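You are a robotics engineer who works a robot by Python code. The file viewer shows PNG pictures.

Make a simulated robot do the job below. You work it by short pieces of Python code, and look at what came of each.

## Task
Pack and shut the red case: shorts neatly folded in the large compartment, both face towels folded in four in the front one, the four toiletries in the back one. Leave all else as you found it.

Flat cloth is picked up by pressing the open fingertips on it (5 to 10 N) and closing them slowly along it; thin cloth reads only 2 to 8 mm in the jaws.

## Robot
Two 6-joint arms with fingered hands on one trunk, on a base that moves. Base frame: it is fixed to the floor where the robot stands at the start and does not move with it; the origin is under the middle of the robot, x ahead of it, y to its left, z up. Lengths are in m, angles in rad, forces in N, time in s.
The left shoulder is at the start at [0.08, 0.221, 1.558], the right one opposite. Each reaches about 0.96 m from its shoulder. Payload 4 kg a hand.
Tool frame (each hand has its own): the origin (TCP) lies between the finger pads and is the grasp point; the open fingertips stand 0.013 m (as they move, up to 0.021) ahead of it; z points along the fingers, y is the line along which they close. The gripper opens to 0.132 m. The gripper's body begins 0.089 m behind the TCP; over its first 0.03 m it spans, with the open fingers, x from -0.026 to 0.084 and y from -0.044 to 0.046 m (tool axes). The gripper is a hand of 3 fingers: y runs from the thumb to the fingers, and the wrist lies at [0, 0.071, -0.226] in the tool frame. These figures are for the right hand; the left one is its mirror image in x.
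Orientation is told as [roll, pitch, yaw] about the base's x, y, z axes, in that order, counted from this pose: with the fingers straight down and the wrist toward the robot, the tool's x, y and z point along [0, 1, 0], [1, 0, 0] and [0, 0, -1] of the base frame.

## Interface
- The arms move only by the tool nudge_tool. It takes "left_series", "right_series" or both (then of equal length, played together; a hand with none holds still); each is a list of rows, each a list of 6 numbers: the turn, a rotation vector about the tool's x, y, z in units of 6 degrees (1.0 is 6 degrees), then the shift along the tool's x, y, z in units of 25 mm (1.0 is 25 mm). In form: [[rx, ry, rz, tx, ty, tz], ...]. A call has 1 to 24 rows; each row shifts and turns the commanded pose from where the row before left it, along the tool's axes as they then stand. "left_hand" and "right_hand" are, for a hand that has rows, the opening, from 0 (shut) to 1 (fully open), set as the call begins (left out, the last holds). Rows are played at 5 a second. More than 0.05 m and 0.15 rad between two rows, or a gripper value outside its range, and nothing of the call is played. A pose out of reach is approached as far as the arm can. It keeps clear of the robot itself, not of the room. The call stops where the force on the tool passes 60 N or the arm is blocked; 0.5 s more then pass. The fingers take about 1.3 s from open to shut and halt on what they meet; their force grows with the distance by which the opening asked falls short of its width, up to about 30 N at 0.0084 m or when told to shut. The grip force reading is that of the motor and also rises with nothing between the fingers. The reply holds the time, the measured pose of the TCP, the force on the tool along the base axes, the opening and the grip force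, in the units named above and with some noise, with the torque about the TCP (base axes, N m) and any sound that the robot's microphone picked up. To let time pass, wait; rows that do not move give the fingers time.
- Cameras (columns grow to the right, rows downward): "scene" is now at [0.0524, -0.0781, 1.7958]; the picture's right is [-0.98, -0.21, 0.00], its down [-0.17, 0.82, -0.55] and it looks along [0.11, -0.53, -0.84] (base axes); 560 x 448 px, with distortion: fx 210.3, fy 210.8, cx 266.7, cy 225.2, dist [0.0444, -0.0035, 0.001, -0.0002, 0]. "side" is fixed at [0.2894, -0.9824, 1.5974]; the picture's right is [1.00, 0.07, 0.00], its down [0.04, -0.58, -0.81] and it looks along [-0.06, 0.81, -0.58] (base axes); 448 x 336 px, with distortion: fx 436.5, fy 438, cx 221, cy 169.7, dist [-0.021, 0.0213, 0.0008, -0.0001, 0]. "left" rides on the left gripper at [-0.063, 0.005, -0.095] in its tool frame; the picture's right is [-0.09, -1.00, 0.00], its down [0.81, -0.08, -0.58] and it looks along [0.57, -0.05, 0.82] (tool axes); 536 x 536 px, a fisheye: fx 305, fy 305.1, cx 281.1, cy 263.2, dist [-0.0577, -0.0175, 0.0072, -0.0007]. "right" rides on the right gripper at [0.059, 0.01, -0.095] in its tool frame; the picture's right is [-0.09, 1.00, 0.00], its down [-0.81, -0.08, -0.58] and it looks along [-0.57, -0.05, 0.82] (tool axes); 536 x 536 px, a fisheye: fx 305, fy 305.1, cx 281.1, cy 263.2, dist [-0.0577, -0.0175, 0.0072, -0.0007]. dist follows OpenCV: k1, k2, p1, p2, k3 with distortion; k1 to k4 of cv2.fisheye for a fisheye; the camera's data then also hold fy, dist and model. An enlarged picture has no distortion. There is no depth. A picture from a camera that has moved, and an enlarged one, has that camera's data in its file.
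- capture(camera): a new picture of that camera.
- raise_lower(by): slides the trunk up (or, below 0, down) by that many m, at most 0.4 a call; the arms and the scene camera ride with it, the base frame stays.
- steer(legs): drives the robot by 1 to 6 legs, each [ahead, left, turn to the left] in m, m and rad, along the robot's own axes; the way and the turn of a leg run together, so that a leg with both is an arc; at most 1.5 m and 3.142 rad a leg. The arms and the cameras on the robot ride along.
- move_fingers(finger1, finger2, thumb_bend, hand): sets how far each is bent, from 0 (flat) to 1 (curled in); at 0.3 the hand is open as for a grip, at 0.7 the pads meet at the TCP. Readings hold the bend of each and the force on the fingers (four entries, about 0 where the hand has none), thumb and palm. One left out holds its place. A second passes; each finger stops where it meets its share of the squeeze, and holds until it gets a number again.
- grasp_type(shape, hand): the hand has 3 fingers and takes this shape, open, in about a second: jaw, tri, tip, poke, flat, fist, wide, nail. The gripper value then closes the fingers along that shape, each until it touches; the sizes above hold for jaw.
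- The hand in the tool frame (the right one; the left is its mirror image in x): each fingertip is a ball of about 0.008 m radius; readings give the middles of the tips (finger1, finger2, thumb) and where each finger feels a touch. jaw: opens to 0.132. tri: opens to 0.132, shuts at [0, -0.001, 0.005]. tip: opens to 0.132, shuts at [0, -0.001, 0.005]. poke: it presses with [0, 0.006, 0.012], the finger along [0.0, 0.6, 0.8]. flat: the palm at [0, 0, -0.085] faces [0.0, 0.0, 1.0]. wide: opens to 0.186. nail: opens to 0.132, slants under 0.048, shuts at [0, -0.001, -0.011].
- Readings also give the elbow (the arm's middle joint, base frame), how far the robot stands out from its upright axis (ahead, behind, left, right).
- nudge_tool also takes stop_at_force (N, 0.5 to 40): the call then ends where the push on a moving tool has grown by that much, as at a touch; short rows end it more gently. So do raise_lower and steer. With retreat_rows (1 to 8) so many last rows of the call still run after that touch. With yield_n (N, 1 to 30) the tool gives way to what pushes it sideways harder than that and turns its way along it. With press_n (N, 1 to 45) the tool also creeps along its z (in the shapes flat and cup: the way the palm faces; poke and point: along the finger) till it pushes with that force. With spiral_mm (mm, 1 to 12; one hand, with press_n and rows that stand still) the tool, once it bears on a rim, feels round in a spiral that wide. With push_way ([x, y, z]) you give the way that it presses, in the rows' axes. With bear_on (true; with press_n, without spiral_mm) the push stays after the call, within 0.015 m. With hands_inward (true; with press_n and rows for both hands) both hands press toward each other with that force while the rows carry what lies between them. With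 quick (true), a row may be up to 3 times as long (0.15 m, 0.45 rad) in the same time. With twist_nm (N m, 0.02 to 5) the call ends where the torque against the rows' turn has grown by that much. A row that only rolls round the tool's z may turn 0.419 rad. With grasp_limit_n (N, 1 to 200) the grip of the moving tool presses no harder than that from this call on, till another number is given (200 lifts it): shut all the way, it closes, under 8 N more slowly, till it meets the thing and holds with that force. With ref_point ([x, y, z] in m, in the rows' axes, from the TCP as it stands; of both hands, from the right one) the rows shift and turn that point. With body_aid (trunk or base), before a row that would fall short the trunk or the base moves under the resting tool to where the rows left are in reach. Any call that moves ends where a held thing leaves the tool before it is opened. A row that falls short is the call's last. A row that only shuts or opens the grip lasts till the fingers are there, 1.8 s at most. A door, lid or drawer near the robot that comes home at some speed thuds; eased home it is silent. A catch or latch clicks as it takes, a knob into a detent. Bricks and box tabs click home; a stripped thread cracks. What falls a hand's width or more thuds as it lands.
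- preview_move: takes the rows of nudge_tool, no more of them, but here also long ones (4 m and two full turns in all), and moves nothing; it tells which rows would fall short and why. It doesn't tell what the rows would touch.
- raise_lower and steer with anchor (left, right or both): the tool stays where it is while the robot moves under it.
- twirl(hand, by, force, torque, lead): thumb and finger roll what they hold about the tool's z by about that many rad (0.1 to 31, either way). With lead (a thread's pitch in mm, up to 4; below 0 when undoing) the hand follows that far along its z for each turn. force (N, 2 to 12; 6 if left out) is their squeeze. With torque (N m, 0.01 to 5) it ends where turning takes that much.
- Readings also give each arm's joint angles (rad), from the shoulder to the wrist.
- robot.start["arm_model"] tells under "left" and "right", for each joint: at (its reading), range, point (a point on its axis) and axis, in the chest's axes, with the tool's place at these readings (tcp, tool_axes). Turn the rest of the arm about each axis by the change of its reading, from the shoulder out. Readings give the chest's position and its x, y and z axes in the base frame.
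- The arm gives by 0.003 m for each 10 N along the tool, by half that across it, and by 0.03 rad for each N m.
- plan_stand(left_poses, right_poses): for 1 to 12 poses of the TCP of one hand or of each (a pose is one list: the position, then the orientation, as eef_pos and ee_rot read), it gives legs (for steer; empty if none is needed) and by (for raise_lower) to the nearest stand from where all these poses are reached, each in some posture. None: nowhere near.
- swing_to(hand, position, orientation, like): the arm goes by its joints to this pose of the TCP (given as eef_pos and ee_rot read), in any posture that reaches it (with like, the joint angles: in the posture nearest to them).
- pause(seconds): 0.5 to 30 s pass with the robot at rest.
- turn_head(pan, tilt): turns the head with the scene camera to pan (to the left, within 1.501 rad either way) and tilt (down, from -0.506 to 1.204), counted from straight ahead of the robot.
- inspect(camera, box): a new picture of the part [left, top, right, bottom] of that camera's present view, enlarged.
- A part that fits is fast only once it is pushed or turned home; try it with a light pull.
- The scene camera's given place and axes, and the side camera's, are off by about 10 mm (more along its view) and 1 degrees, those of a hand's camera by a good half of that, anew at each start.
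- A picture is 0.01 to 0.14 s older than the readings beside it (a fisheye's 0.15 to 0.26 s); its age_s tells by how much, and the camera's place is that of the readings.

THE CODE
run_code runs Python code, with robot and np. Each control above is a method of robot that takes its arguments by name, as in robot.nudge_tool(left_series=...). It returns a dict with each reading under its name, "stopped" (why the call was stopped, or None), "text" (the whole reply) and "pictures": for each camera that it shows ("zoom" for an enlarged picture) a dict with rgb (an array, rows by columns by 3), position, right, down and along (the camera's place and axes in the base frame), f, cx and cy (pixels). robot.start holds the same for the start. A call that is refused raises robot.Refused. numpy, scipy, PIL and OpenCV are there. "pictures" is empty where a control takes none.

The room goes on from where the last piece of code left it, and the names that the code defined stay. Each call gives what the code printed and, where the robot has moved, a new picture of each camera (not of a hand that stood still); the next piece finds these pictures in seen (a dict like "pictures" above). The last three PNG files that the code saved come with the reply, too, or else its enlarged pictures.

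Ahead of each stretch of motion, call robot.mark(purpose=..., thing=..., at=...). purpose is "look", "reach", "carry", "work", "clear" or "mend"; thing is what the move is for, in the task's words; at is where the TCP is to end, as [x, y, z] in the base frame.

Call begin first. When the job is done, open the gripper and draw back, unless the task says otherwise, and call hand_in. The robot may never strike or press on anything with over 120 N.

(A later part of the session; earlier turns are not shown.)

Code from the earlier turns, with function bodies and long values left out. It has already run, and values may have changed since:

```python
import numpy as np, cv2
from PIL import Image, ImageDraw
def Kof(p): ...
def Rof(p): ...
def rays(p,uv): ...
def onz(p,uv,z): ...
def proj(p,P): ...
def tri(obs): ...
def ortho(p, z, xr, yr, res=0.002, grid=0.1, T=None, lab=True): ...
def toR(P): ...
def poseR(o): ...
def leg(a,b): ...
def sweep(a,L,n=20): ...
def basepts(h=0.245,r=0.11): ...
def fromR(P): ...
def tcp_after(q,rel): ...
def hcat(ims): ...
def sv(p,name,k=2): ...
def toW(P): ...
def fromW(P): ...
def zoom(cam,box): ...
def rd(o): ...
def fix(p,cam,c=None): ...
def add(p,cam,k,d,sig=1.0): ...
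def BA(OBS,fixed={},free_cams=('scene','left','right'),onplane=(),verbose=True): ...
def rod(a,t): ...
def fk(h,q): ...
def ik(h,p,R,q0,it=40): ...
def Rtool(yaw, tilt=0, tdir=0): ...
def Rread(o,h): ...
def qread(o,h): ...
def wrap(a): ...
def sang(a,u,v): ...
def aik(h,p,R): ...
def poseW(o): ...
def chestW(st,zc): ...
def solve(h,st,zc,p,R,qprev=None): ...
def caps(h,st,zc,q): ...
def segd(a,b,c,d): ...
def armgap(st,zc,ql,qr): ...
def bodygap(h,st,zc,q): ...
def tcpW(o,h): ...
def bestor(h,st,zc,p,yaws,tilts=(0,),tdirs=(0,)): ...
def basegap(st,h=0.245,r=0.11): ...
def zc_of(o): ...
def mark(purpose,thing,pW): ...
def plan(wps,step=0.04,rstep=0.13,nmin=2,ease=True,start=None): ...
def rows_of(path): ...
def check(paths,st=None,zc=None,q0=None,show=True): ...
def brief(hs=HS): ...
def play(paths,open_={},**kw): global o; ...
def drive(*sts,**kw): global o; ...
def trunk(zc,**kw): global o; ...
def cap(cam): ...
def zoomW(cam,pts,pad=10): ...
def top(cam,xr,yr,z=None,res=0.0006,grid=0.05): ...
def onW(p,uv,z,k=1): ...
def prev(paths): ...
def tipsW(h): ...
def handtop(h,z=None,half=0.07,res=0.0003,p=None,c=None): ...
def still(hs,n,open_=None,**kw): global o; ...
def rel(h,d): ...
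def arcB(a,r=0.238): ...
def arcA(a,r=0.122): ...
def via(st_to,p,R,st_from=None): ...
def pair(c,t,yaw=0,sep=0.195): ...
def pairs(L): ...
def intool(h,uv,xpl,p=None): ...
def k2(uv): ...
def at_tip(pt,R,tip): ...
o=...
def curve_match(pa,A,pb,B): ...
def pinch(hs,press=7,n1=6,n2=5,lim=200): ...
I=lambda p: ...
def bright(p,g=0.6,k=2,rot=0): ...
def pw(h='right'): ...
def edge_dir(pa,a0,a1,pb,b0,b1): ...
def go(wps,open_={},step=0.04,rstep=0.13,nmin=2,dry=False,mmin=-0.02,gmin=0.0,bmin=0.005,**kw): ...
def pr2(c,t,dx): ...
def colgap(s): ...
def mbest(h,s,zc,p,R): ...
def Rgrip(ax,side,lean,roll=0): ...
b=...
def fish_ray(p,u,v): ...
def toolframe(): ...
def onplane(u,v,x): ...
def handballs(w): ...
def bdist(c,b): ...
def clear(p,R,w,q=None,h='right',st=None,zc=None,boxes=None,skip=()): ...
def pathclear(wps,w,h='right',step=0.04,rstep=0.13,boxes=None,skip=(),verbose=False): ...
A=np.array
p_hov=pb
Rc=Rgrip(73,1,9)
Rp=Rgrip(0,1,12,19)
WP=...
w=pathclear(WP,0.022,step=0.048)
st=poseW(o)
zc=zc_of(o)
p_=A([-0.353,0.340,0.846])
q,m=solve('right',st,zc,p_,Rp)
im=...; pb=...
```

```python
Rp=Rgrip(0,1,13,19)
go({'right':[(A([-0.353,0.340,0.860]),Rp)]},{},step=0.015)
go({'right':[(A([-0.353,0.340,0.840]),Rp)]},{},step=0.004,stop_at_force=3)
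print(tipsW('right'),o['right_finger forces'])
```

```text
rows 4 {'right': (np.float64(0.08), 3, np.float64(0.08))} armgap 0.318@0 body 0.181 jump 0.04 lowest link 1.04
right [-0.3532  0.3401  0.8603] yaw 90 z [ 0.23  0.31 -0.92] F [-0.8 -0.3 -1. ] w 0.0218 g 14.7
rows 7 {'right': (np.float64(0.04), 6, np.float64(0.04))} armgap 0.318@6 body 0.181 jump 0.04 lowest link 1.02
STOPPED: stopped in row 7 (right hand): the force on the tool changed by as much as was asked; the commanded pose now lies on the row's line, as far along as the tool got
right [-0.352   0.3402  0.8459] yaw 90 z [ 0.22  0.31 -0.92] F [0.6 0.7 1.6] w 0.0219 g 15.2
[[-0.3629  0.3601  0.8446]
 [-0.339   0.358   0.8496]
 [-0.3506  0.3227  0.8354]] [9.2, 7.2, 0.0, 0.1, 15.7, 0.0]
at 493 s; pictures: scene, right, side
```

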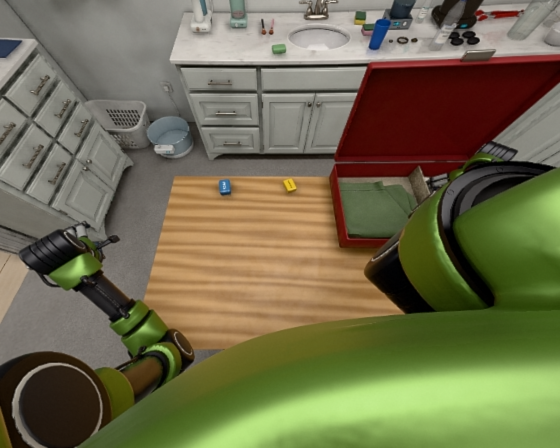

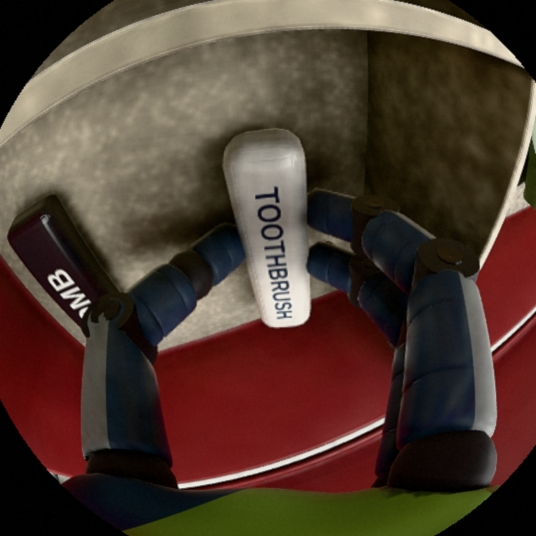

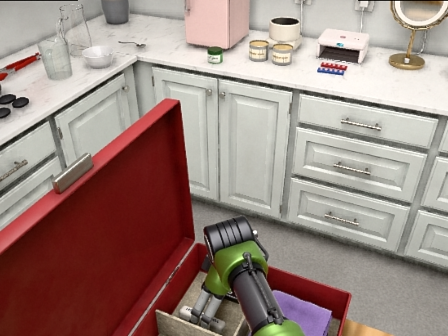

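```python
mark('clear','toothbrush',[-0.365,0.345,0.94])
pt,_=tcpW(o,'right')
go({'right':[(pt+A([0,-0.002,0.003]),Rp)]},{'right':0.033},step=0.002,nmin=3)
pb=cap('right'); print(o['right_finger forces'])
handtop('right',z=0.843,half=0.09,res=0.0003,p=pb,c=A([-0.355,0.31,0.83])).save('a.png')
# soap from the earlier hover picture and from the head camera
ims=[handtop('right',z=0.85,half=0.06,res=0.0003,p=p_hov,c=A([-0.342,1.2,0.83]))]
for c in ((-0.342,1.2,0.85),(-0.331,0.918,0.842)):
    ims.append(top('scene',(c[0]-0.06,c[0]+0.06),(c[1]-0.06,c[1]+0.06),z=c[2],res=0.0003,grid=0.02)[0])
hcat(ims).save('b.png')
```

```text
rows 4 {'right': (np.float64(0.05), 3, np.float64(0.05))} armgap 0.318@3 body 0.183 jump 0.04 lowest link 1.03
right [-0.3526  0.3382  0.8489] yaw 90 z [ 0.23  0.32 -0.92] F [0.6 0.7 0.5] w 0.0325 g 0.0
[0.1, 0.0, 0.0, 0.0, 0.6, 0.0]
at 495 s; pictures: scene, right, side, a.png, b.png
```

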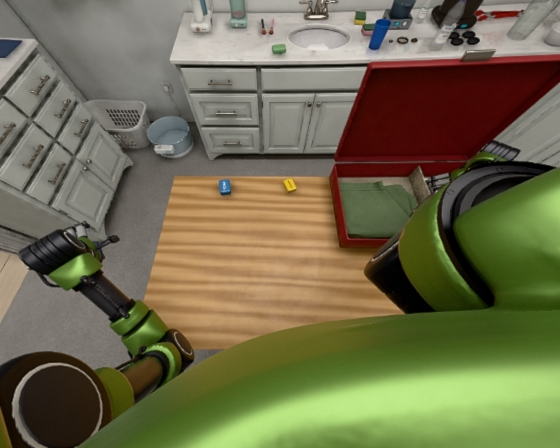

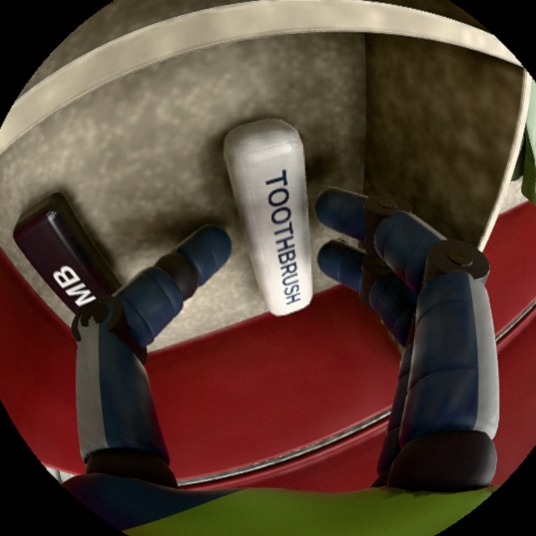

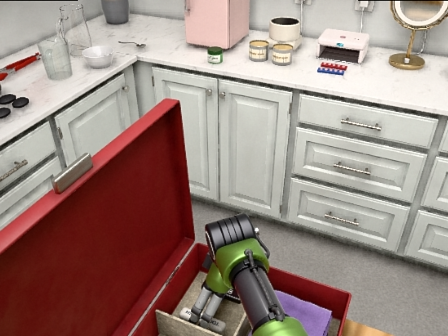

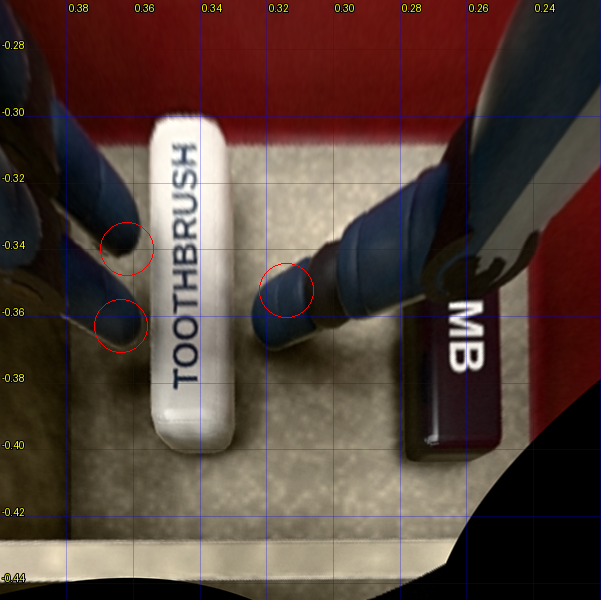

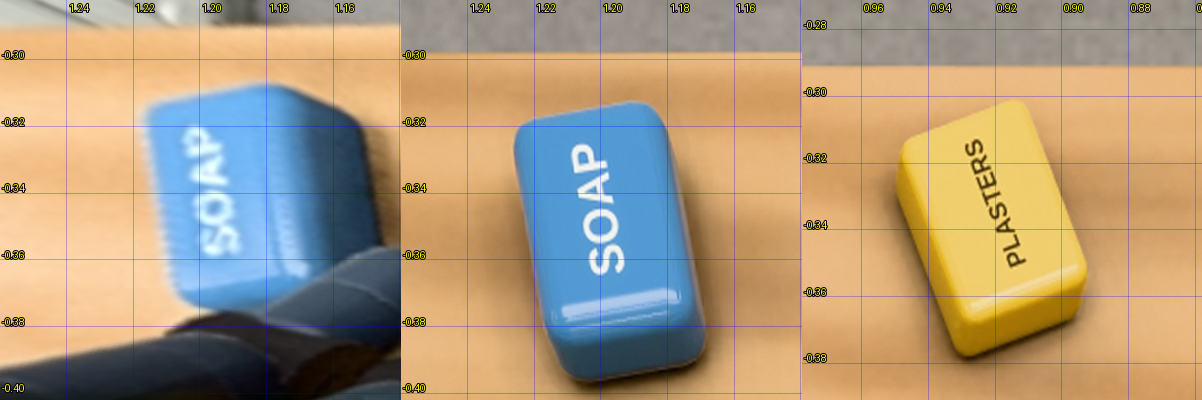

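```python
WP=[(A([-0.358,0.332,0.895]),Rp),(A([-0.37,0.36,0.945]),Rgrip(0,1,14,16)),(A([-0.385,0.52,0.978]),Rgrip(2,1,18,8)),(A([-0.39,0.75,0.98]),Rgrip(8,1,24,2)),(A([-0.365,1.0,0.95]),Rgrip(9,1,24,3)),(A([-0.35,1.17,0.91]),Rgrip(9,1,18,2)),(A([-0.346,1.193,0.89]),Rgrip(9,1,16,0))]
w=pathclear(WP,0.033,step=0.048); print(w)
st=poseW(o); zc=zc_of(o)
for lean in (10,15,20):
    q,m=solve('right',st,zc,A([-0.341,1.195,0.845]),Rgrip(9,1,lean)); print(lean,round(m,2),np.round(q,2),round(bodygap('right',st,zc,q),3))
    for x in (-0.322,-0.392):
        p_=A([x,0.298,0.848]); R_=Rgrip(0,1,lean,0); q,m=solve('right',st,zc,p_,R_); print('   ',x,round(m,2),{k:float(v) for k,v in clear(p_,R_,0.054,q).items() if v<0.03})
```

```text
rows 24 {'right': (np.float64(0.0), 20, np.float64(0.06))} armgap 0.257@23 body 0.046 jump 0.29 lowest link 0.92
{'wallR': (0.041, 1), 'wallB': (0.0531, 0), 'wallL': (0.0598, 12), 'wallF': (0.0738, 9), 'divY': (0.004, 0), 'divX': (0.0135, 0), 'floor': (0.0022, 0), 'lid': (0.0459, 0), 'table': (0.0062, 0)}
10 0.14 [-0.43  0.73  0.85 -0.67 -1.86 -0.99] 0.067
    -0.322 0.02 {'wallR': 0.0071, 'wallB': 0.0228, 'divY': 0.0221, 'floor': 0.0069, 'lid': 0.0086, 'table': 0.0109}
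    -0.392 0.24 {'wallR': 0.0071, 'divY': 0.0221, 'divX': 0.0073, 'floor': 0.0069, 'table': 0.0109}
15 0.16 [-0.45  0.67  0.95 -0.71 -1.84 -0.95] 0.059
    -0.322 0.07 {'wallR': 0.0071, 'wallB': 0.0226, 'divY': 0.0221, 'divX': 0.0258, 'floor': 0.0059, 'lid': 0.0193, 'table': 0.0099}
    -0.392 0.29 {'wallR': 0.0071, 'divY': 0.0221, 'divX': 0.0035, 'floor': 0.0059, 'table': 0.0099}
20 0.19 [-0.47  0.62  1.03 -0.76 -1.82 -0.91] 0.053
    -0.322 0.12 {'wallR': 0.0071, 'wallB': 0.0225, 'divY': 0.0221, 'divX': 0.0156, 'floor': 0.005, 'lid': 0.0296, 'table': 0.009}
    -0.392 0.33 {'wallR': 0.0071, 'divY': 0.0221, 'divX': -0.001, 'floor': 0.005, 'table': 0.009}
at 495 s; pictures: none, as the robot has not moved
```

```python
WP=[(A([-0.358,0.332,0.895]),Rp),(A([-0.37,0.36,0.945]),Rgrip(0,1,14,16)),(A([-0.385,0.52,0.978]),Rgrip(2,1,18,8)),(A([-0.385,0.75,0.975]),Rgrip(8,1,26,2)),(A([-0.36,1.0,0.935]),Rgrip(9,1,28,3)),(A([-0.35,1.15,0.90]),Rgrip(9,1,24,2)),(A([-0.347,1.193,0.885]),Rgrip(9,1,19,0))]
w=pathclear(WP,0.033,step=0.048); print(w)
c=go({'right':WP},{},step=0.048,dry=True)
if c['m']>0.04:
    mark('reach','soap',[-0.342,1.195,0.845])
    go({'right':WP},{},step=0.048)
    pb=cap('right'); p_hov=pb
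    hcat([handtop('right',z=z,half=0.06,res=0.0003,p=pb,c=A([-0.342,1.195,0.83])) for z in (0.846,0.85)]).save('a.png')
```

```text
rows 24 {'right': (np.float64(0.08), 0, np.float64(0.09))} armgap 0.248@23 body 0.043 jump 0.29 lowest link 0.92
{'wallR': (0.041, 1), 'wallB': (0.0531, 0), 'wallL': (0.0548, 12), 'wallF': (0.0735, 9), 'divY': (0.004, 0), 'divX': (0.0135, 0), 'floor': (0.0022, 0), 'lid': (0.0459, 0), 'table': (0.0062, 0)}
rows 24 {'right': (np.float64(0.08), 0, np.float64(0.09))} armgap 0.248@23 body 0.043 jump 0.29 lowest link 0.92
rows 24 {'right': (np.float64(0.08), 0, np.float64(0.09))} armgap 0.248@23 body 0.043 jump 0.29 lowest link 0.92
right [-0.3508  1.1949  0.884 ] yaw 99 z [ 0.32  0.05 -0.95] F [0.3 0.  0.5] w 0.0325 g 0.0
at 501 s; pictures: scene, right, side, a.png
```

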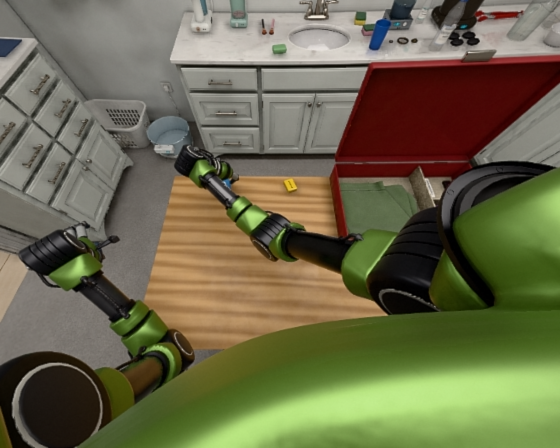

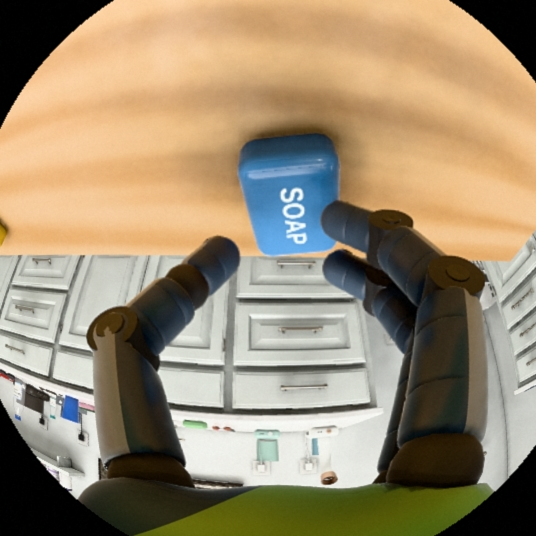

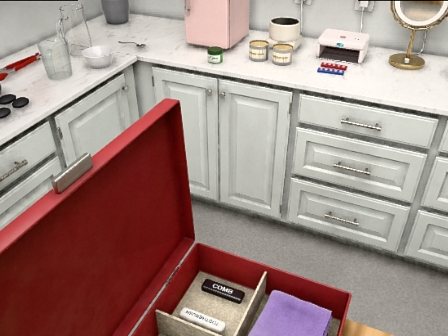

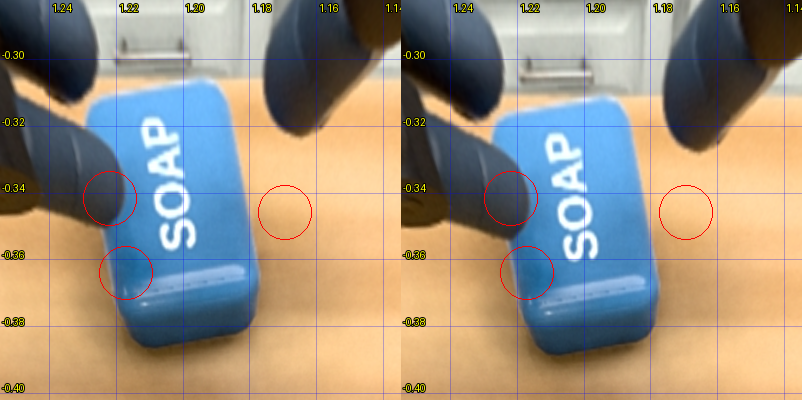

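```python
Rc=Rgrip(8.5,1,15)
go({'right':[(A([-0.346,1.2015,0.877]),Rgrip(8.5,1,17)),(A([-0.3415,1.2022,0.8435]),Rc)]},{'right':0.068},step=0.009)
pb=cap('right'); im=handtop('right',z=0.848,half=0.06,res=0.00025,p=pb,c=A([-0.342,1.2,0.835])); im.save('a.png'); print(tipsW('right'),o['right_finger forces'])
if max(o['right_finger forces'])<1.5:
    still(['right'],3,0.0,grasp_limit_n=15); brief(('right',)); print(o['right_finger forces'],tipsW('right'))
```

```text
rows 7 {'right': (np.float64(0.09), 0, np.float64(0.17))} armgap 0.244@0 body 0.053 jump 0.06 lowest link 1.00
right [-0.341   1.2002  0.8435] yaw 98 z [ 0.25  0.04 -0.97] F [0.3 0.3 0.4] w 0.067 g 0.1
[[-0.3574  1.2386  0.8349]
 [-0.3341  1.243   0.8404]
 [-0.3335  1.1581  0.8392]] [0.0, 0.0, 0.0, 0.1, 0.0, 0.0]
right [-0.3409  1.2002  0.8434] yaw 98 z [ 0.25  0.04 -0.97] F [ 0.3  0.3 -0.1] w 0.0434 g 14.9
[7.9, 8.0, 0.0, 0.0, 15.7, 0.1] [[-0.3551  1.2269  0.835 ]
 [-0.3324  1.2315  0.8414]
 [-0.3363  1.1708  0.8393]]
at 505 s; pictures: scene, right, side, a.png
```

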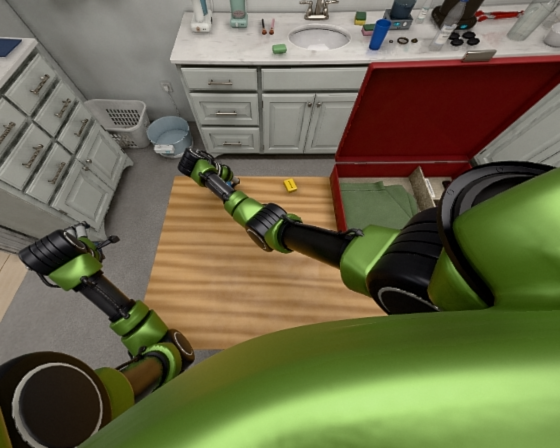

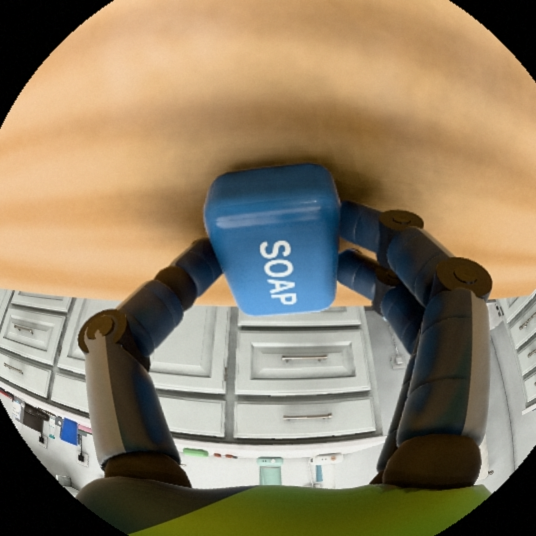

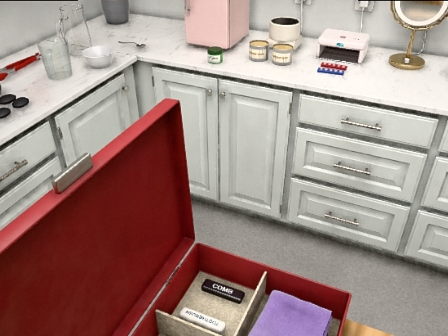

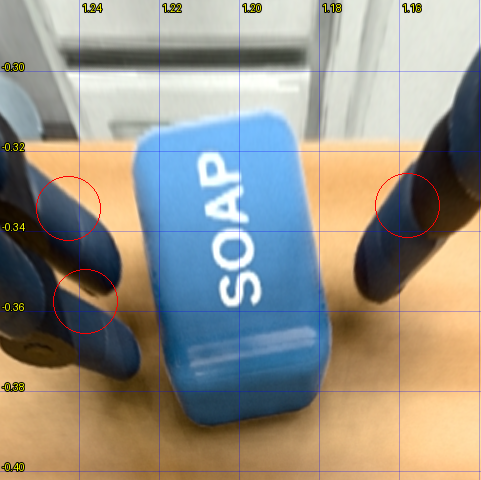

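```python
Rp=Rgrip(0,1,17,2)
WP=[(A([-0.348,1.19,0.88]),Rgrip(8.5,1,19)),(A([-0.36,1.0,0.935]),Rgrip(8,1,27,2)),(A([-0.385,0.75,0.975]),Rgrip(6,1,26,0)),(A([-0.385,0.5,0.975]),Rgrip(2,1,20,0)),(A([-0.352,0.33,0.945]),Rgrip(0,1,18,1)),(A([-0.330,0.299,0.90]),Rp)]
w=pathclear(WP,0.044,step=0.048); print(w)
c=go({'right':WP},{},step=0.048,dry=True)
if c['m']>0.04 and min(v[0] for k,v in w.items() if k!='table')>0.004:
    mark('carry','soap',[-0.322,0.297,0.85])
    go({'right':WP},{},step=0.048)
    pb=cap('right'); im=handtop('right',z=0.826,half=0.11,res=0.0004,p=pb,c=A([-0.355,0.305,0.83])); im2=handtop('right',z=0.84,half=0.11,res=0.0004,p=pb,c=A([-0.355,0.305,0.83]))
    hcat([im,im2]).save('a.png')
```

```text
rows 25 {'right': (np.float64(0.05), 3, np.float64(0.2))} armgap 0.248@0 body 0.044 jump 0.20 lowest link 0.92
{'wallR': (0.023, 25), 'wallB': (0.0306, 25), 'wallL': (0.054, 14), 'wallF': (0.0721, 17), 'divY': (0.0437, 25), 'divX': (0.0708, 25), 'floor': (0.0586, 25), 'lid': (0.024, 25), 'table': (0.0053, 0)}
rows 25 {'right': (np.float64(0.05), 3, np.float64(0.2))} armgap 0.248@0 body 0.044 jump 0.20 lowest link 0.92
rows 25 {'right': (np.float64(0.05), 3, np.float64(0.2))} armgap 0.248@0 body 0.044 jump 0.20 lowest link 0.92
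right [-0.3291  0.2987  0.8995] yaw 90 z [ 0.29  0.03 -0.96] F [0.6 0.2 0. ] w 0.0432 g 14.9
at 513 s; pictures: scene, right, side, a.png
```

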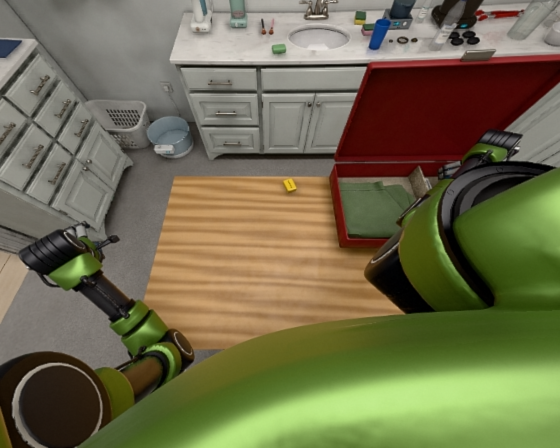

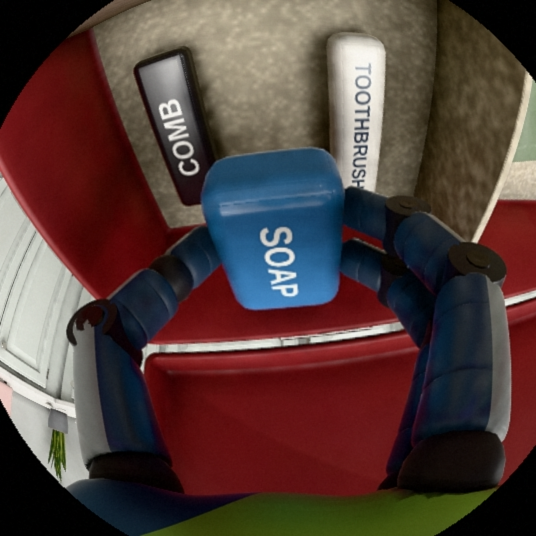

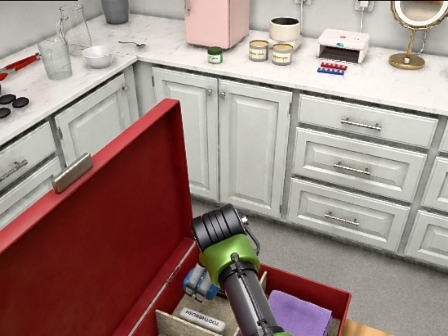

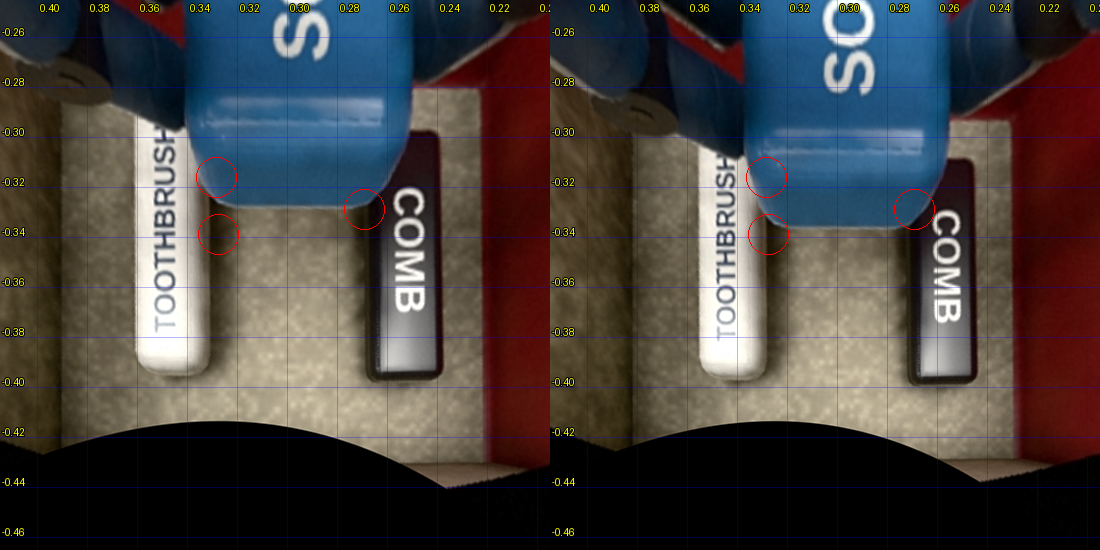

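```python
Rp=Rgrip(0,1,16,0)
go({'right':[(A([-0.323,0.296,0.866]),Rp)]},{},step=0.015)
go({'right':[(A([-0.322,0.296,0.843]),Rp)]},{},step=0.004,stop_at_force=3)
print(tipsW('right'),o['right_finger forces'])
```

```text
rows 4 {'right': (np.float64(0.11), 3, np.float64(0.11))} armgap 0.318@0 body 0.171 jump 0.05 lowest link 1.02
right [-0.3229  0.2963  0.8666] yaw 90 z [ 0.27  0.   -0.96] F [ 0.2 -0.2 -0.7] w 0.0432 g 14.8
rows 8 {'right': (np.float64(0.06), 7, np.float64(0.06))} armgap 0.318@0 body 0.173 jump 0.04 lowest link 1.01
STOPPED: stopped in row 4 (right hand): the force on the tool changed by as much as was asked; the commanded pose now lies on the row's line, as far along as the tool got
right [-0.3214  0.2957  0.8613] yaw 90 z [ 0.27  0.   -0.96] F [ 0.5  0.3 -0.3] w 0.043 g 15.4
[[-0.3314  0.3242  0.8528]
 [-0.3084  0.3255  0.8597]
 [-0.321   0.2659  0.8571]] [7.5, 7.6, 0.1, 0.1, 15.0, 0.0]
at 515 s; pictures: scene, right, side
```

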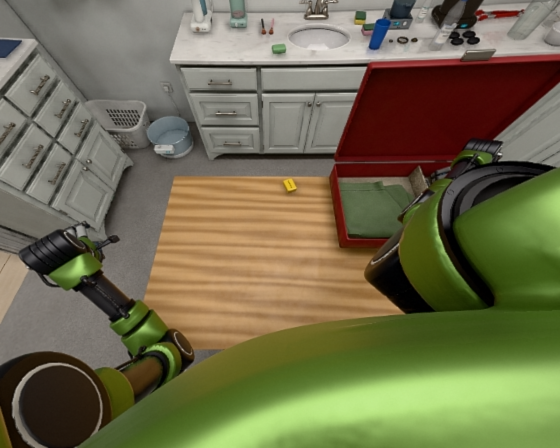

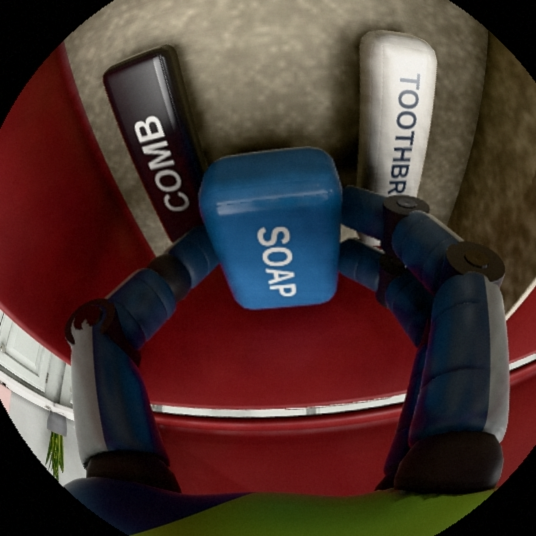

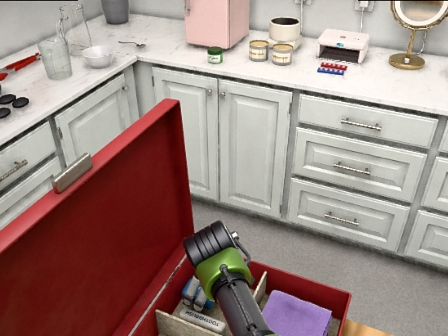

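```python
pz=zoomW('side',[[-0.44,0.21,0.91],[-0.27,0.21,0.91],[-0.44,0.40,0.83],[-0.27,0.40,0.91]],10)
if isinstance(pz,tuple): pz=pz[0]
sv(pz,'z.png',1.5)
pb=cap('right'); sv(pb,'r.png',1.8)
print(o['text'][:900])
```

```text
t: 515.2
left_eef_pos: [0.0368, -1.6923, 0.9713]
left_ee_rot: [0.262, -0.972, -3.116]
left_force: [4.7, 0.6, -0.2]
left_wrist_torque: [-0.06, 0.51, -0.18]
left_width: 0.0499
left_gripper_force: 0.0
left_shape: jaw
left_bend: [0.55, 0.55, 0.55]
left_finger forces: [0.0, 0.0, 0.0, 0.0, 0.0, 0.0]
left_fingertips: [[-0.0126, 0.0329, 0.006], [0.0122, 0.033, 0.0048], [-0.0003, -0.0334, 0.0045]]
left_joint angles: [0.408, 0.01, 0.0, 2.211, -0.098, -1.908, -0.225]
left_elbow: [0.449, -1.517, 0.976]
right_eef_pos: [0.197, -0.3898, 0.8613]
right_ee_rot: [-0.276, -0.002, -1.927]
right_force: [-0.6, -0.1, -0.3]
right_wrist_torque: [0.02, -0.12, -0.05]
right_width: 0.043
right_gripper_force: 15.4
right_shape: jaw
right_bend: [0.57, 0.57, 0.57]
right_finger forces: [7.5, 7.6, 0.1, 0.1, 15.0, 0.0]
right_fingertips: [[0.0119, 0.0285, 0.0055], [-0.0121, 0.0297, 0.0052], [0.0008, -0.0298, 0.0041]]
right_t
at 515 s; pictures: z.png, r.png
```

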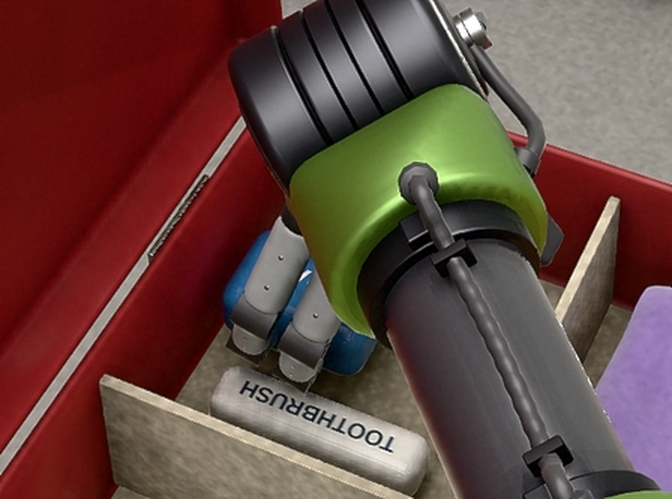

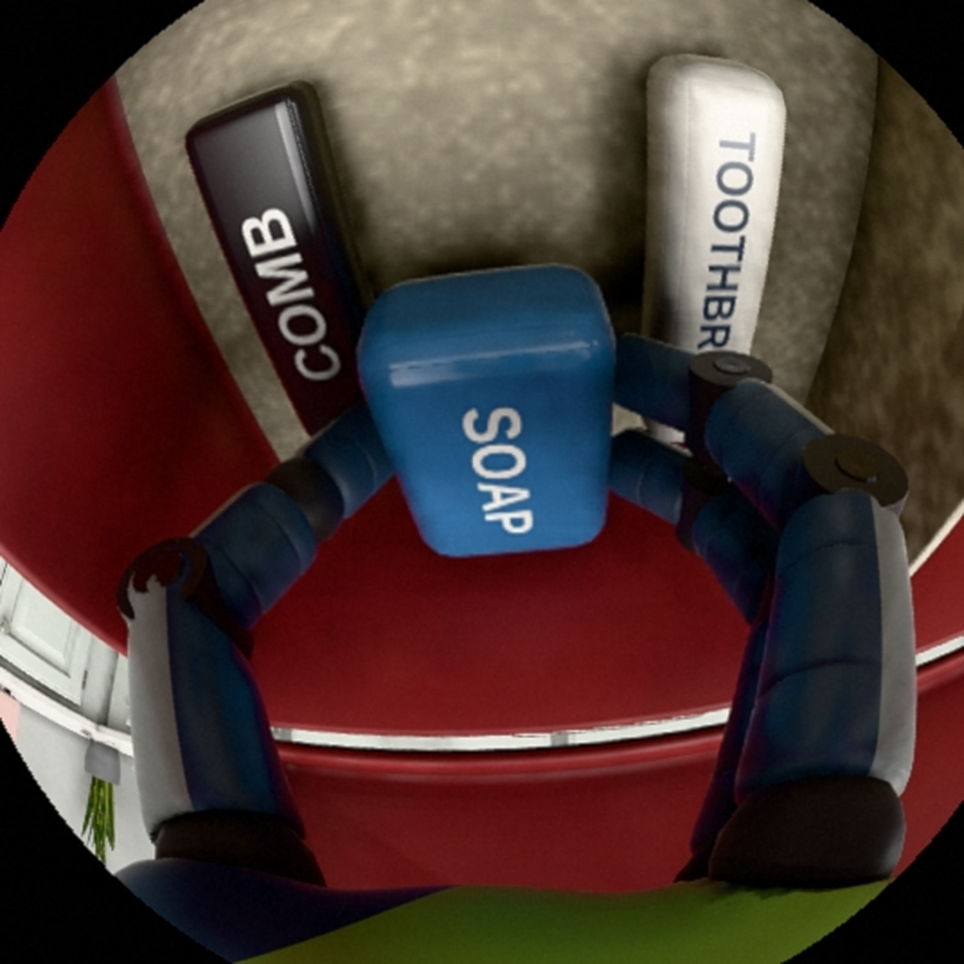

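```python
go({'right':[(A([-0.322,0.296,0.844]),Rp)]},{},step=0.004,stop_at_force=4.5)
print(tipsW('right'),o['right_finger forces'],o['right_wrist_torque'])
```

```text
rows 6 {'right': (np.float64(0.07), 5, np.float64(0.07))} armgap 0.318@5 body 0.175 jump 0.05 lowest link 1.01
STOPPED: stopped in row 4 (right hand): the force on the tool changed by as much as was asked; the commanded pose now lies on the row's line, as far along as the tool got
right [-0.3214  0.2958  0.8594] yaw 90 z [ 0.27  0.   -0.96] F [-0.2 -0.1 -0.7] w 0.043 g 15.5
[[-0.3315  0.3243  0.8509]
 [-0.3085  0.3256  0.8578]
 [-0.321   0.266   0.8552]] [7.6, 7.5, 0.0, 0.0, 15.1, 0.1] [-0.01, 0.03, 0.02]
at 516 s; pictures: scene, side
```

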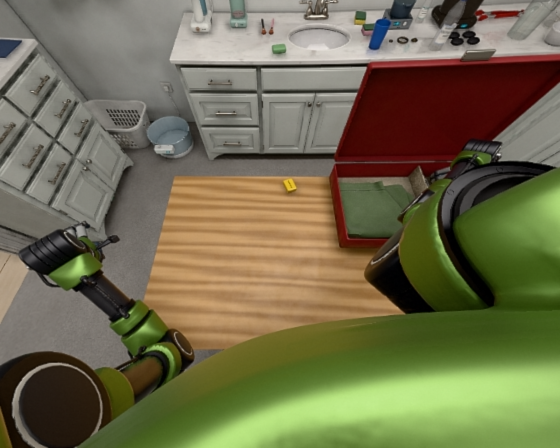

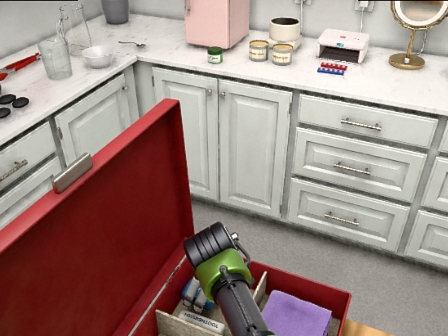

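```python
pb=cap('right')
hcat([handtop('right',z=z,half=0.065,res=0.00022,p=pb,c=A([-0.345,0.30,0.83])) for z in (0.838,0.843)]).save('a.png')
pz=zoom('right',[150,100,420,300]); 
if isinstance(pz,tuple): pz=pz[0]
b=bright(pz,0.6,1.5,0)
(b if hasattr(b,'save') else Image.fromarray(b)).save('z.png')
```

```text
Traceback (most recent call last):
  File "code215", line 5, in <module>
    b=bright(pz,0.6,1.5,0)
  File "code96", line 2, in bright
    a=(255*(p['rgb']/255.)**g).astype(np.uint8); im=Image.fromarray(a); im=im.resize((im.width*k,im.height*k),Image.LANCZOS)
                                                                           ~~~~~~~~~^^^^^^^^^^^^^^^^^^^^^^^^^^^^^^^^^^^^^^^^
TypeError: 'float' object cannot be interpreted as an integer
at 516 s; pictures: a.png
```

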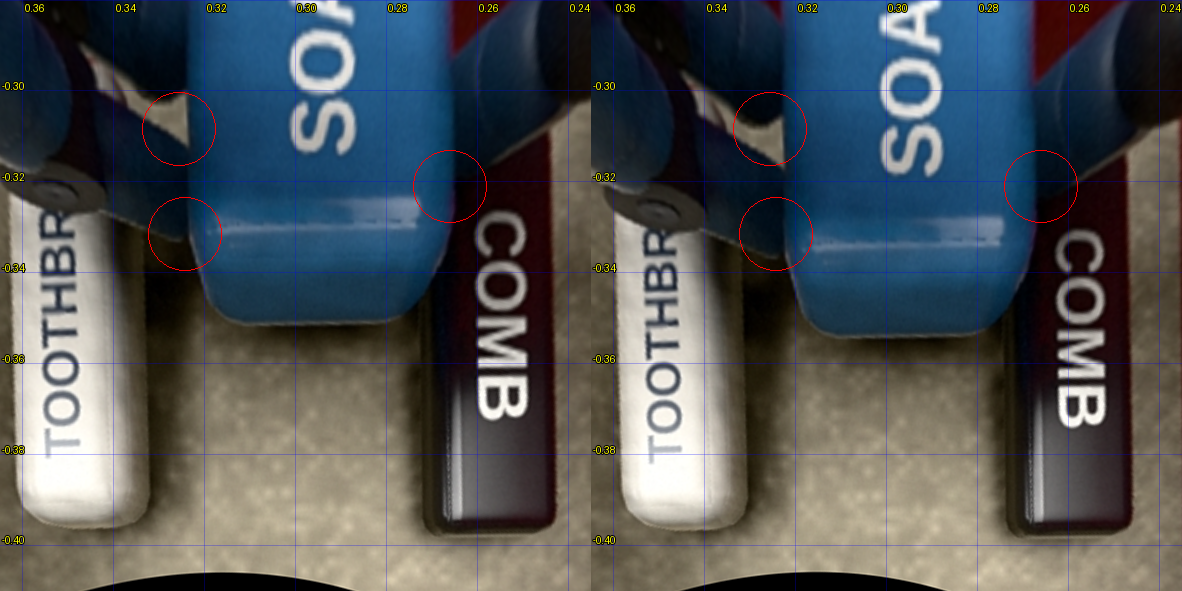

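```python
pt,_=tcpW(o,'right')
go({'right':[(pt+A([0,0.0015,0.0005]),Rp)]},{'right':0.051},step=0.002,nmin=3)
pb=cap('right'); print(o['right_finger forces']); print([l for l in o['text'].split('\n') if 'sound' in l.lower() or 'heard' in l.lower()])
handtop('right',z=0.845,half=0.09,res=0.0003,p=pb,c=A([-0.355,0.305,0.83])).save('a.png')
```

```text
rows 3 {'right': (np.float64(0.09), 0, np.float64(0.1))} armgap 0.318@2 body 0.173 jump 0.04 lowest link 1.02
right [-0.3224  0.2971  0.8607] yaw 90 z [ 0.28 -0.01 -0.96] F [-0.2 -0.4 -0.2] w 0.0498 g 0.0
[0.1, 0.0, 0.0, 0.0, 0.1, 0.0]
[]
at 518 s; pictures: scene, right, side, a.png
```

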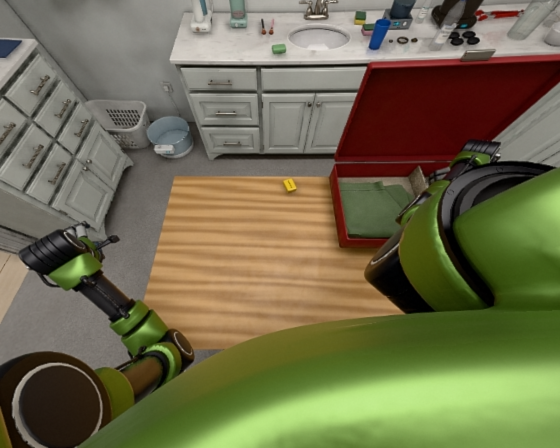

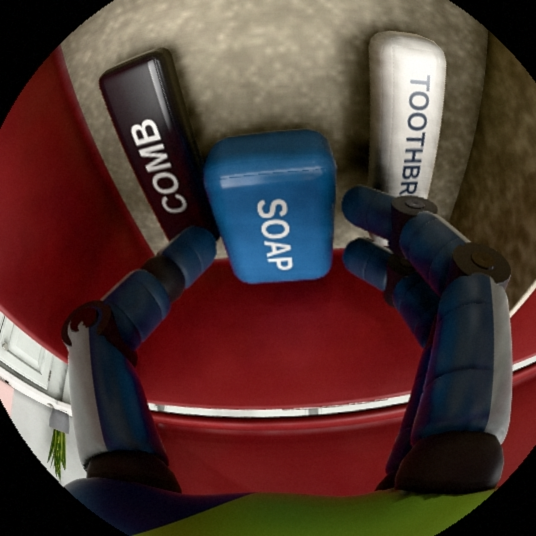

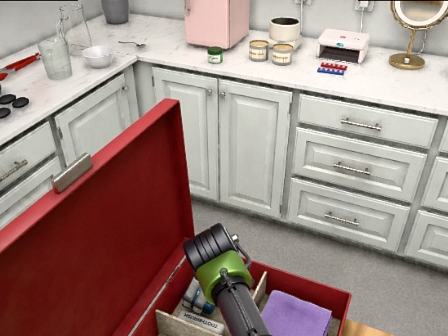

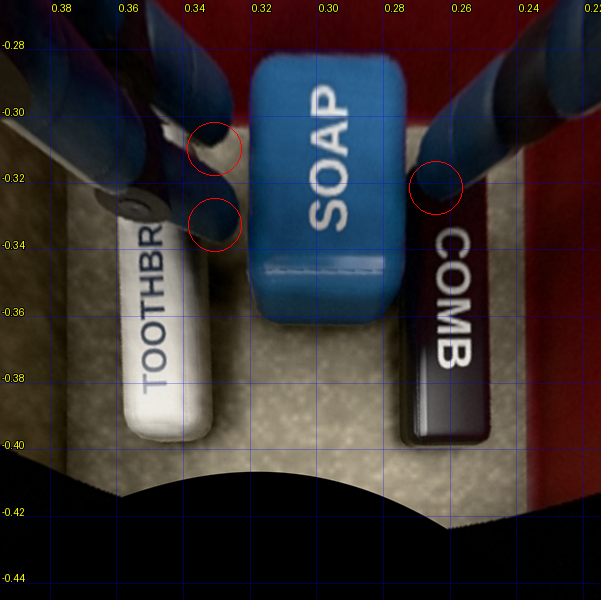

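```python
st=poseW(o); zc=zc_of(o)
for lean in (10,14):
    for z in (0.841,0.885):
        q,m=solve('right',st,zc,A([-0.331,0.918,z]),Rgrip(21,1,lean)); print(lean,z,round(m,2),np.round(q,2),round(bodygap('right',st,zc,q),3))
WP=[(A([-0.330,0.300,0.90]),Rp),(A([-0.355,0.335,0.95]),Rgrip(0,1,17,0)),(A([-0.385,0.5,0.978]),Rgrip(4,1,20,0)),(A([-0.385,0.72,0.975]),Rgrip(14,1,23,0)),(A([-0.352,0.87,0.93]),Rgrip(21,1,20,0)),(A([-0.338,0.915,0.888]),Rgrip(21,1,15,0))]
w=pathclear(WP,0.05,step=0.048); print(w)
c=go({'right':WP},{},step=0.048,dry=True)
if c['m']>0.04 and min(v[0] for k,v in w.items() if k!='table')>0.003:
    mark('reach','plasters',[-0.331,0.918,0.841])
    go({'right':WP},{},step=0.048)
    pb=cap('right'); p_hov=pb
    hcat([handtop('right',z=z,half=0.06,res=0.0003,p=pb,c=A([-0.331,0.918,0.83])) for z in (0.840,0.844)]).save('a.png')
```

```text
10 0.841 0.36 [ 0.02  0.24  1.64 -0.69 -1.65 -1.68] 0.058
10 0.885 0.26 [ 0.02  0.27  1.73 -0.7  -1.74 -1.76] 0.059
14 0.841 0.41 [ 0.02  0.2   1.68 -0.69 -1.6  -1.64] 0.057
14 0.885 0.31 [ 0.02  0.23  1.77 -0.69 -1.69 -1.72] 0.058
rows 18 {'right': (np.float64(0.16), 0, np.float64(0.32))} armgap 0.318@17 body 0.057 jump 0.25 lowest link 0.92
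{'wallR': (0.0078, 0), 'wallB': (0.0228, 0), 'wallL': (0.0497, 14), 'wallF': (0.0731, 9), 'divY': (0.0242, 0), 'divX': (0.0352, 0), 'floor': (0.0182, 0), 'lid': (0.0224, 0), 'table': (0.0222, 0)}
rows 18 {'right': (np.float64(0.16), 0, np.float64(0.32))} armgap 0.318@17 body 0.057 jump 0.25 lowest link 0.92
rows 18 {'right': (np.float64(0.16), 0, np.float64(0.32))} armgap 0.318@17 body 0.057 jump 0.25 lowest link 0.92
right [-0.3388  0.9166  0.8887] yaw 111 z [ 0.24  0.09 -0.97] F [-0.   0.6  0.6] w 0.0509 g 0.1
at 522 s; pictures: scene, right, side, a.png
```

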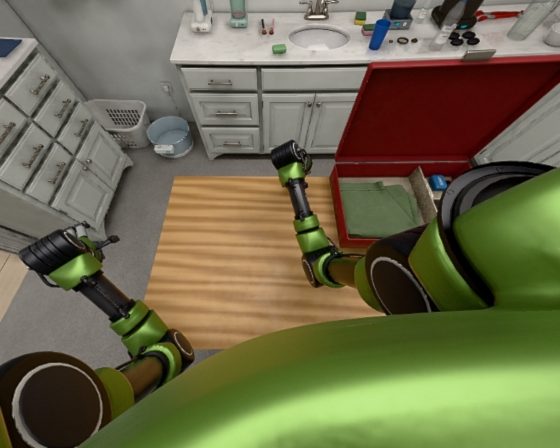

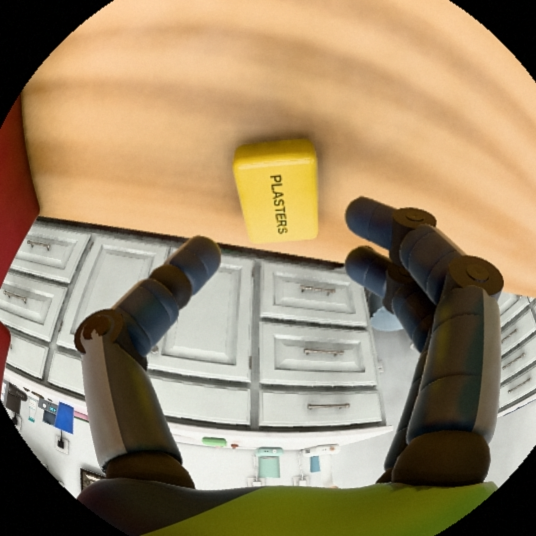

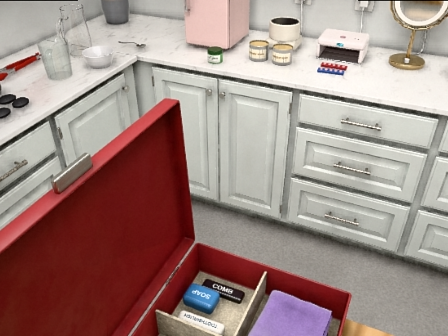

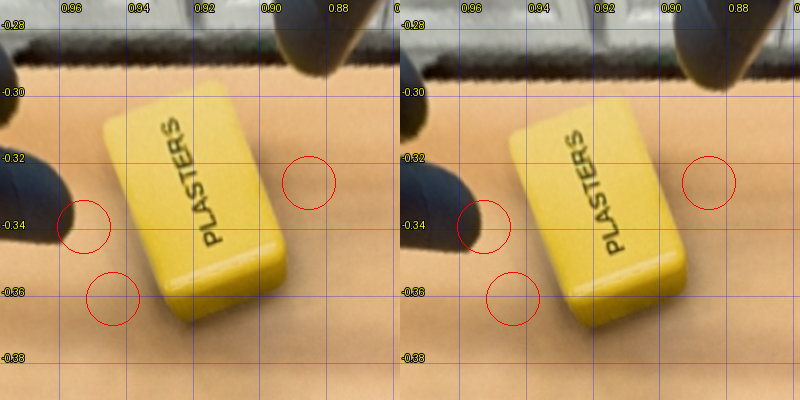

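```python
Rc=Rgrip(20.5,1,10)
go({'right':[(A([-0.3285,0.9192,0.8405]),Rc)]},{'right':0.062},step=0.012)
print(tipsW('right'),o['right_finger forces'])
if max(o['right_finger forces'])<1.5:
    still(['right'],3,0.0,grasp_limit_n=12); brief(('right',)); print(o['right_finger forces'],tipsW('right'))
```

```text
rows 6 {'right': (np.float64(0.32), 0, np.float64(0.35))} armgap 0.318@0 body 0.057 jump 0.04 lowest link 0.93
right [-0.3287  0.9177  0.8408] yaw 111 z [ 0.16  0.06 -0.98] F [ 0.6  0.7 -0.4] w 0.0619 g 0.0
[[-0.3529  0.9504  0.8339]
 [-0.3301  0.9585  0.8374]
 [-0.3139  0.8811  0.8367]] [0.0, 0.0, 0.0, 0.0, 0.0, 0.0]
right [-0.3283  0.9184  0.8405] yaw 111 z [ 0.16  0.06 -0.98] F [ 0.5  0.7 -0.3] w 0.0366 g 12.6
[6.1, 6.0, 0.1, 0.0, 12.1, 0.0] [[-0.3489  0.9399  0.8344]
 [-0.3252  0.9481  0.837 ]
 [-0.3182  0.8929  0.8365]]
at 526 s; pictures: scene, right, side
```

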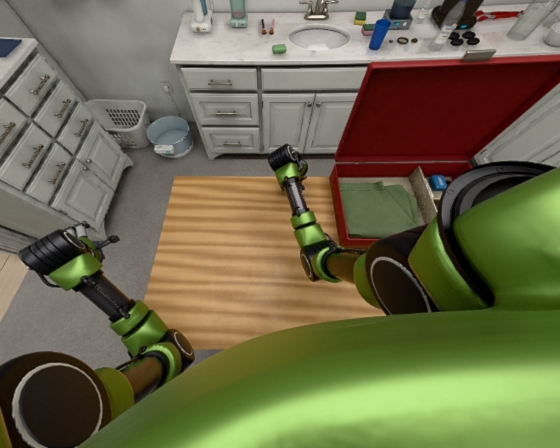

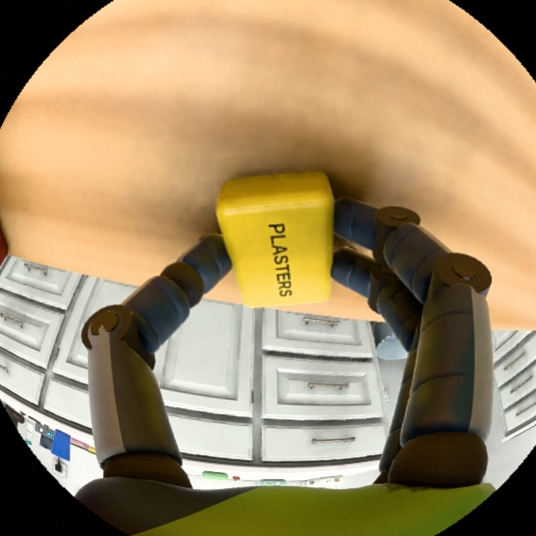

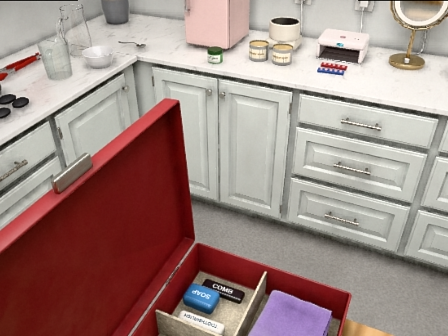

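```python
Rp=Rgrip(0,1,10,0)
WP=[(A([-0.336,0.915,0.89]),Rgrip(20,1,14)),(A([-0.36,0.85,0.945]),Rgrip(18,1,19,0)),(A([-0.392,0.70,0.975]),Rgrip(12,1,21,0)),(A([-0.395,0.5,0.975]),Rgrip(4,1,16,0)),(A([-0.393,0.335,0.95]),Rgrip(0,1,12,0)),(A([-0.392,0.301,0.905]),Rp)]
w=pathclear(WP,0.037,step=0.048); print(w)
c=go({'right':WP},{},step=0.048,dry=True)
print(clear(A([-0.392,0.299,0.845]),Rp,0.046))
if c['m']>0.04 and min(v[0] for k,v in w.items() if k!='table')>0.004:
    mark('carry','plasters',[-0.392,0.299,0.846])
    go({'right':WP},{},step=0.048)
    pb=cap('right'); im=handtop('right',z=0.826,half=0.11,res=0.0004,p=pb,c=A([-0.375,0.305,0.83])); im2=handtop('right',z=0.89,half=0.11,res=0.0004,p=pb,c=A([-0.375,0.305,0.83]))
    hcat([im,im2]).save('a.png')
```

```text
rows 18 {'right': (np.float64(0.25), 2, np.float64(0.36))} armgap 0.318@0 body 0.057 jump 0.15 lowest link 0.92
{'wallR': (0.0319, 18), 'wallB': (0.0928, 18), 'wallL': (0.0508, 6), 'wallF': (0.073, 10), 'divY': (0.0471, 18), 'divX': (0.0216, 18), 'floor': (0.0639, 18), 'lid': (0.0724, 5), 'table': (0.0035, 0)}
rows 18 {'right': (np.float64(0.25), 2, np.float64(0.36))} armgap 0.318@0 body 0.057 jump 0.15 lowest link 0.92
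{'wallR': np.float64(0.0109), 'wallB': np.float64(0.0928), 'wallL': np.float64(0.3669), 'wallF': np.float64(0.1144), 'divY': np.float64(0.0239), 'divX': np.float64(0.0072), 'floor': np.float64(0.0039), 'lid': np.float64(0.0909), 'table': np.float64(0.0079)}
rows 18 {'right': (np.float64(0.25), 2, np.float64(0.36))} armgap 0.318@0 body 0.057 jump 0.15 lowest link 0.92
right [-0.3919  0.3009  0.9057] yaw 90 z [ 0.18 -0.   -0.98] F [ 0.2 -0.3 -0.7] w 0.0366 g 12.2
at 531 s; pictures: scene, right, side, a.png
```

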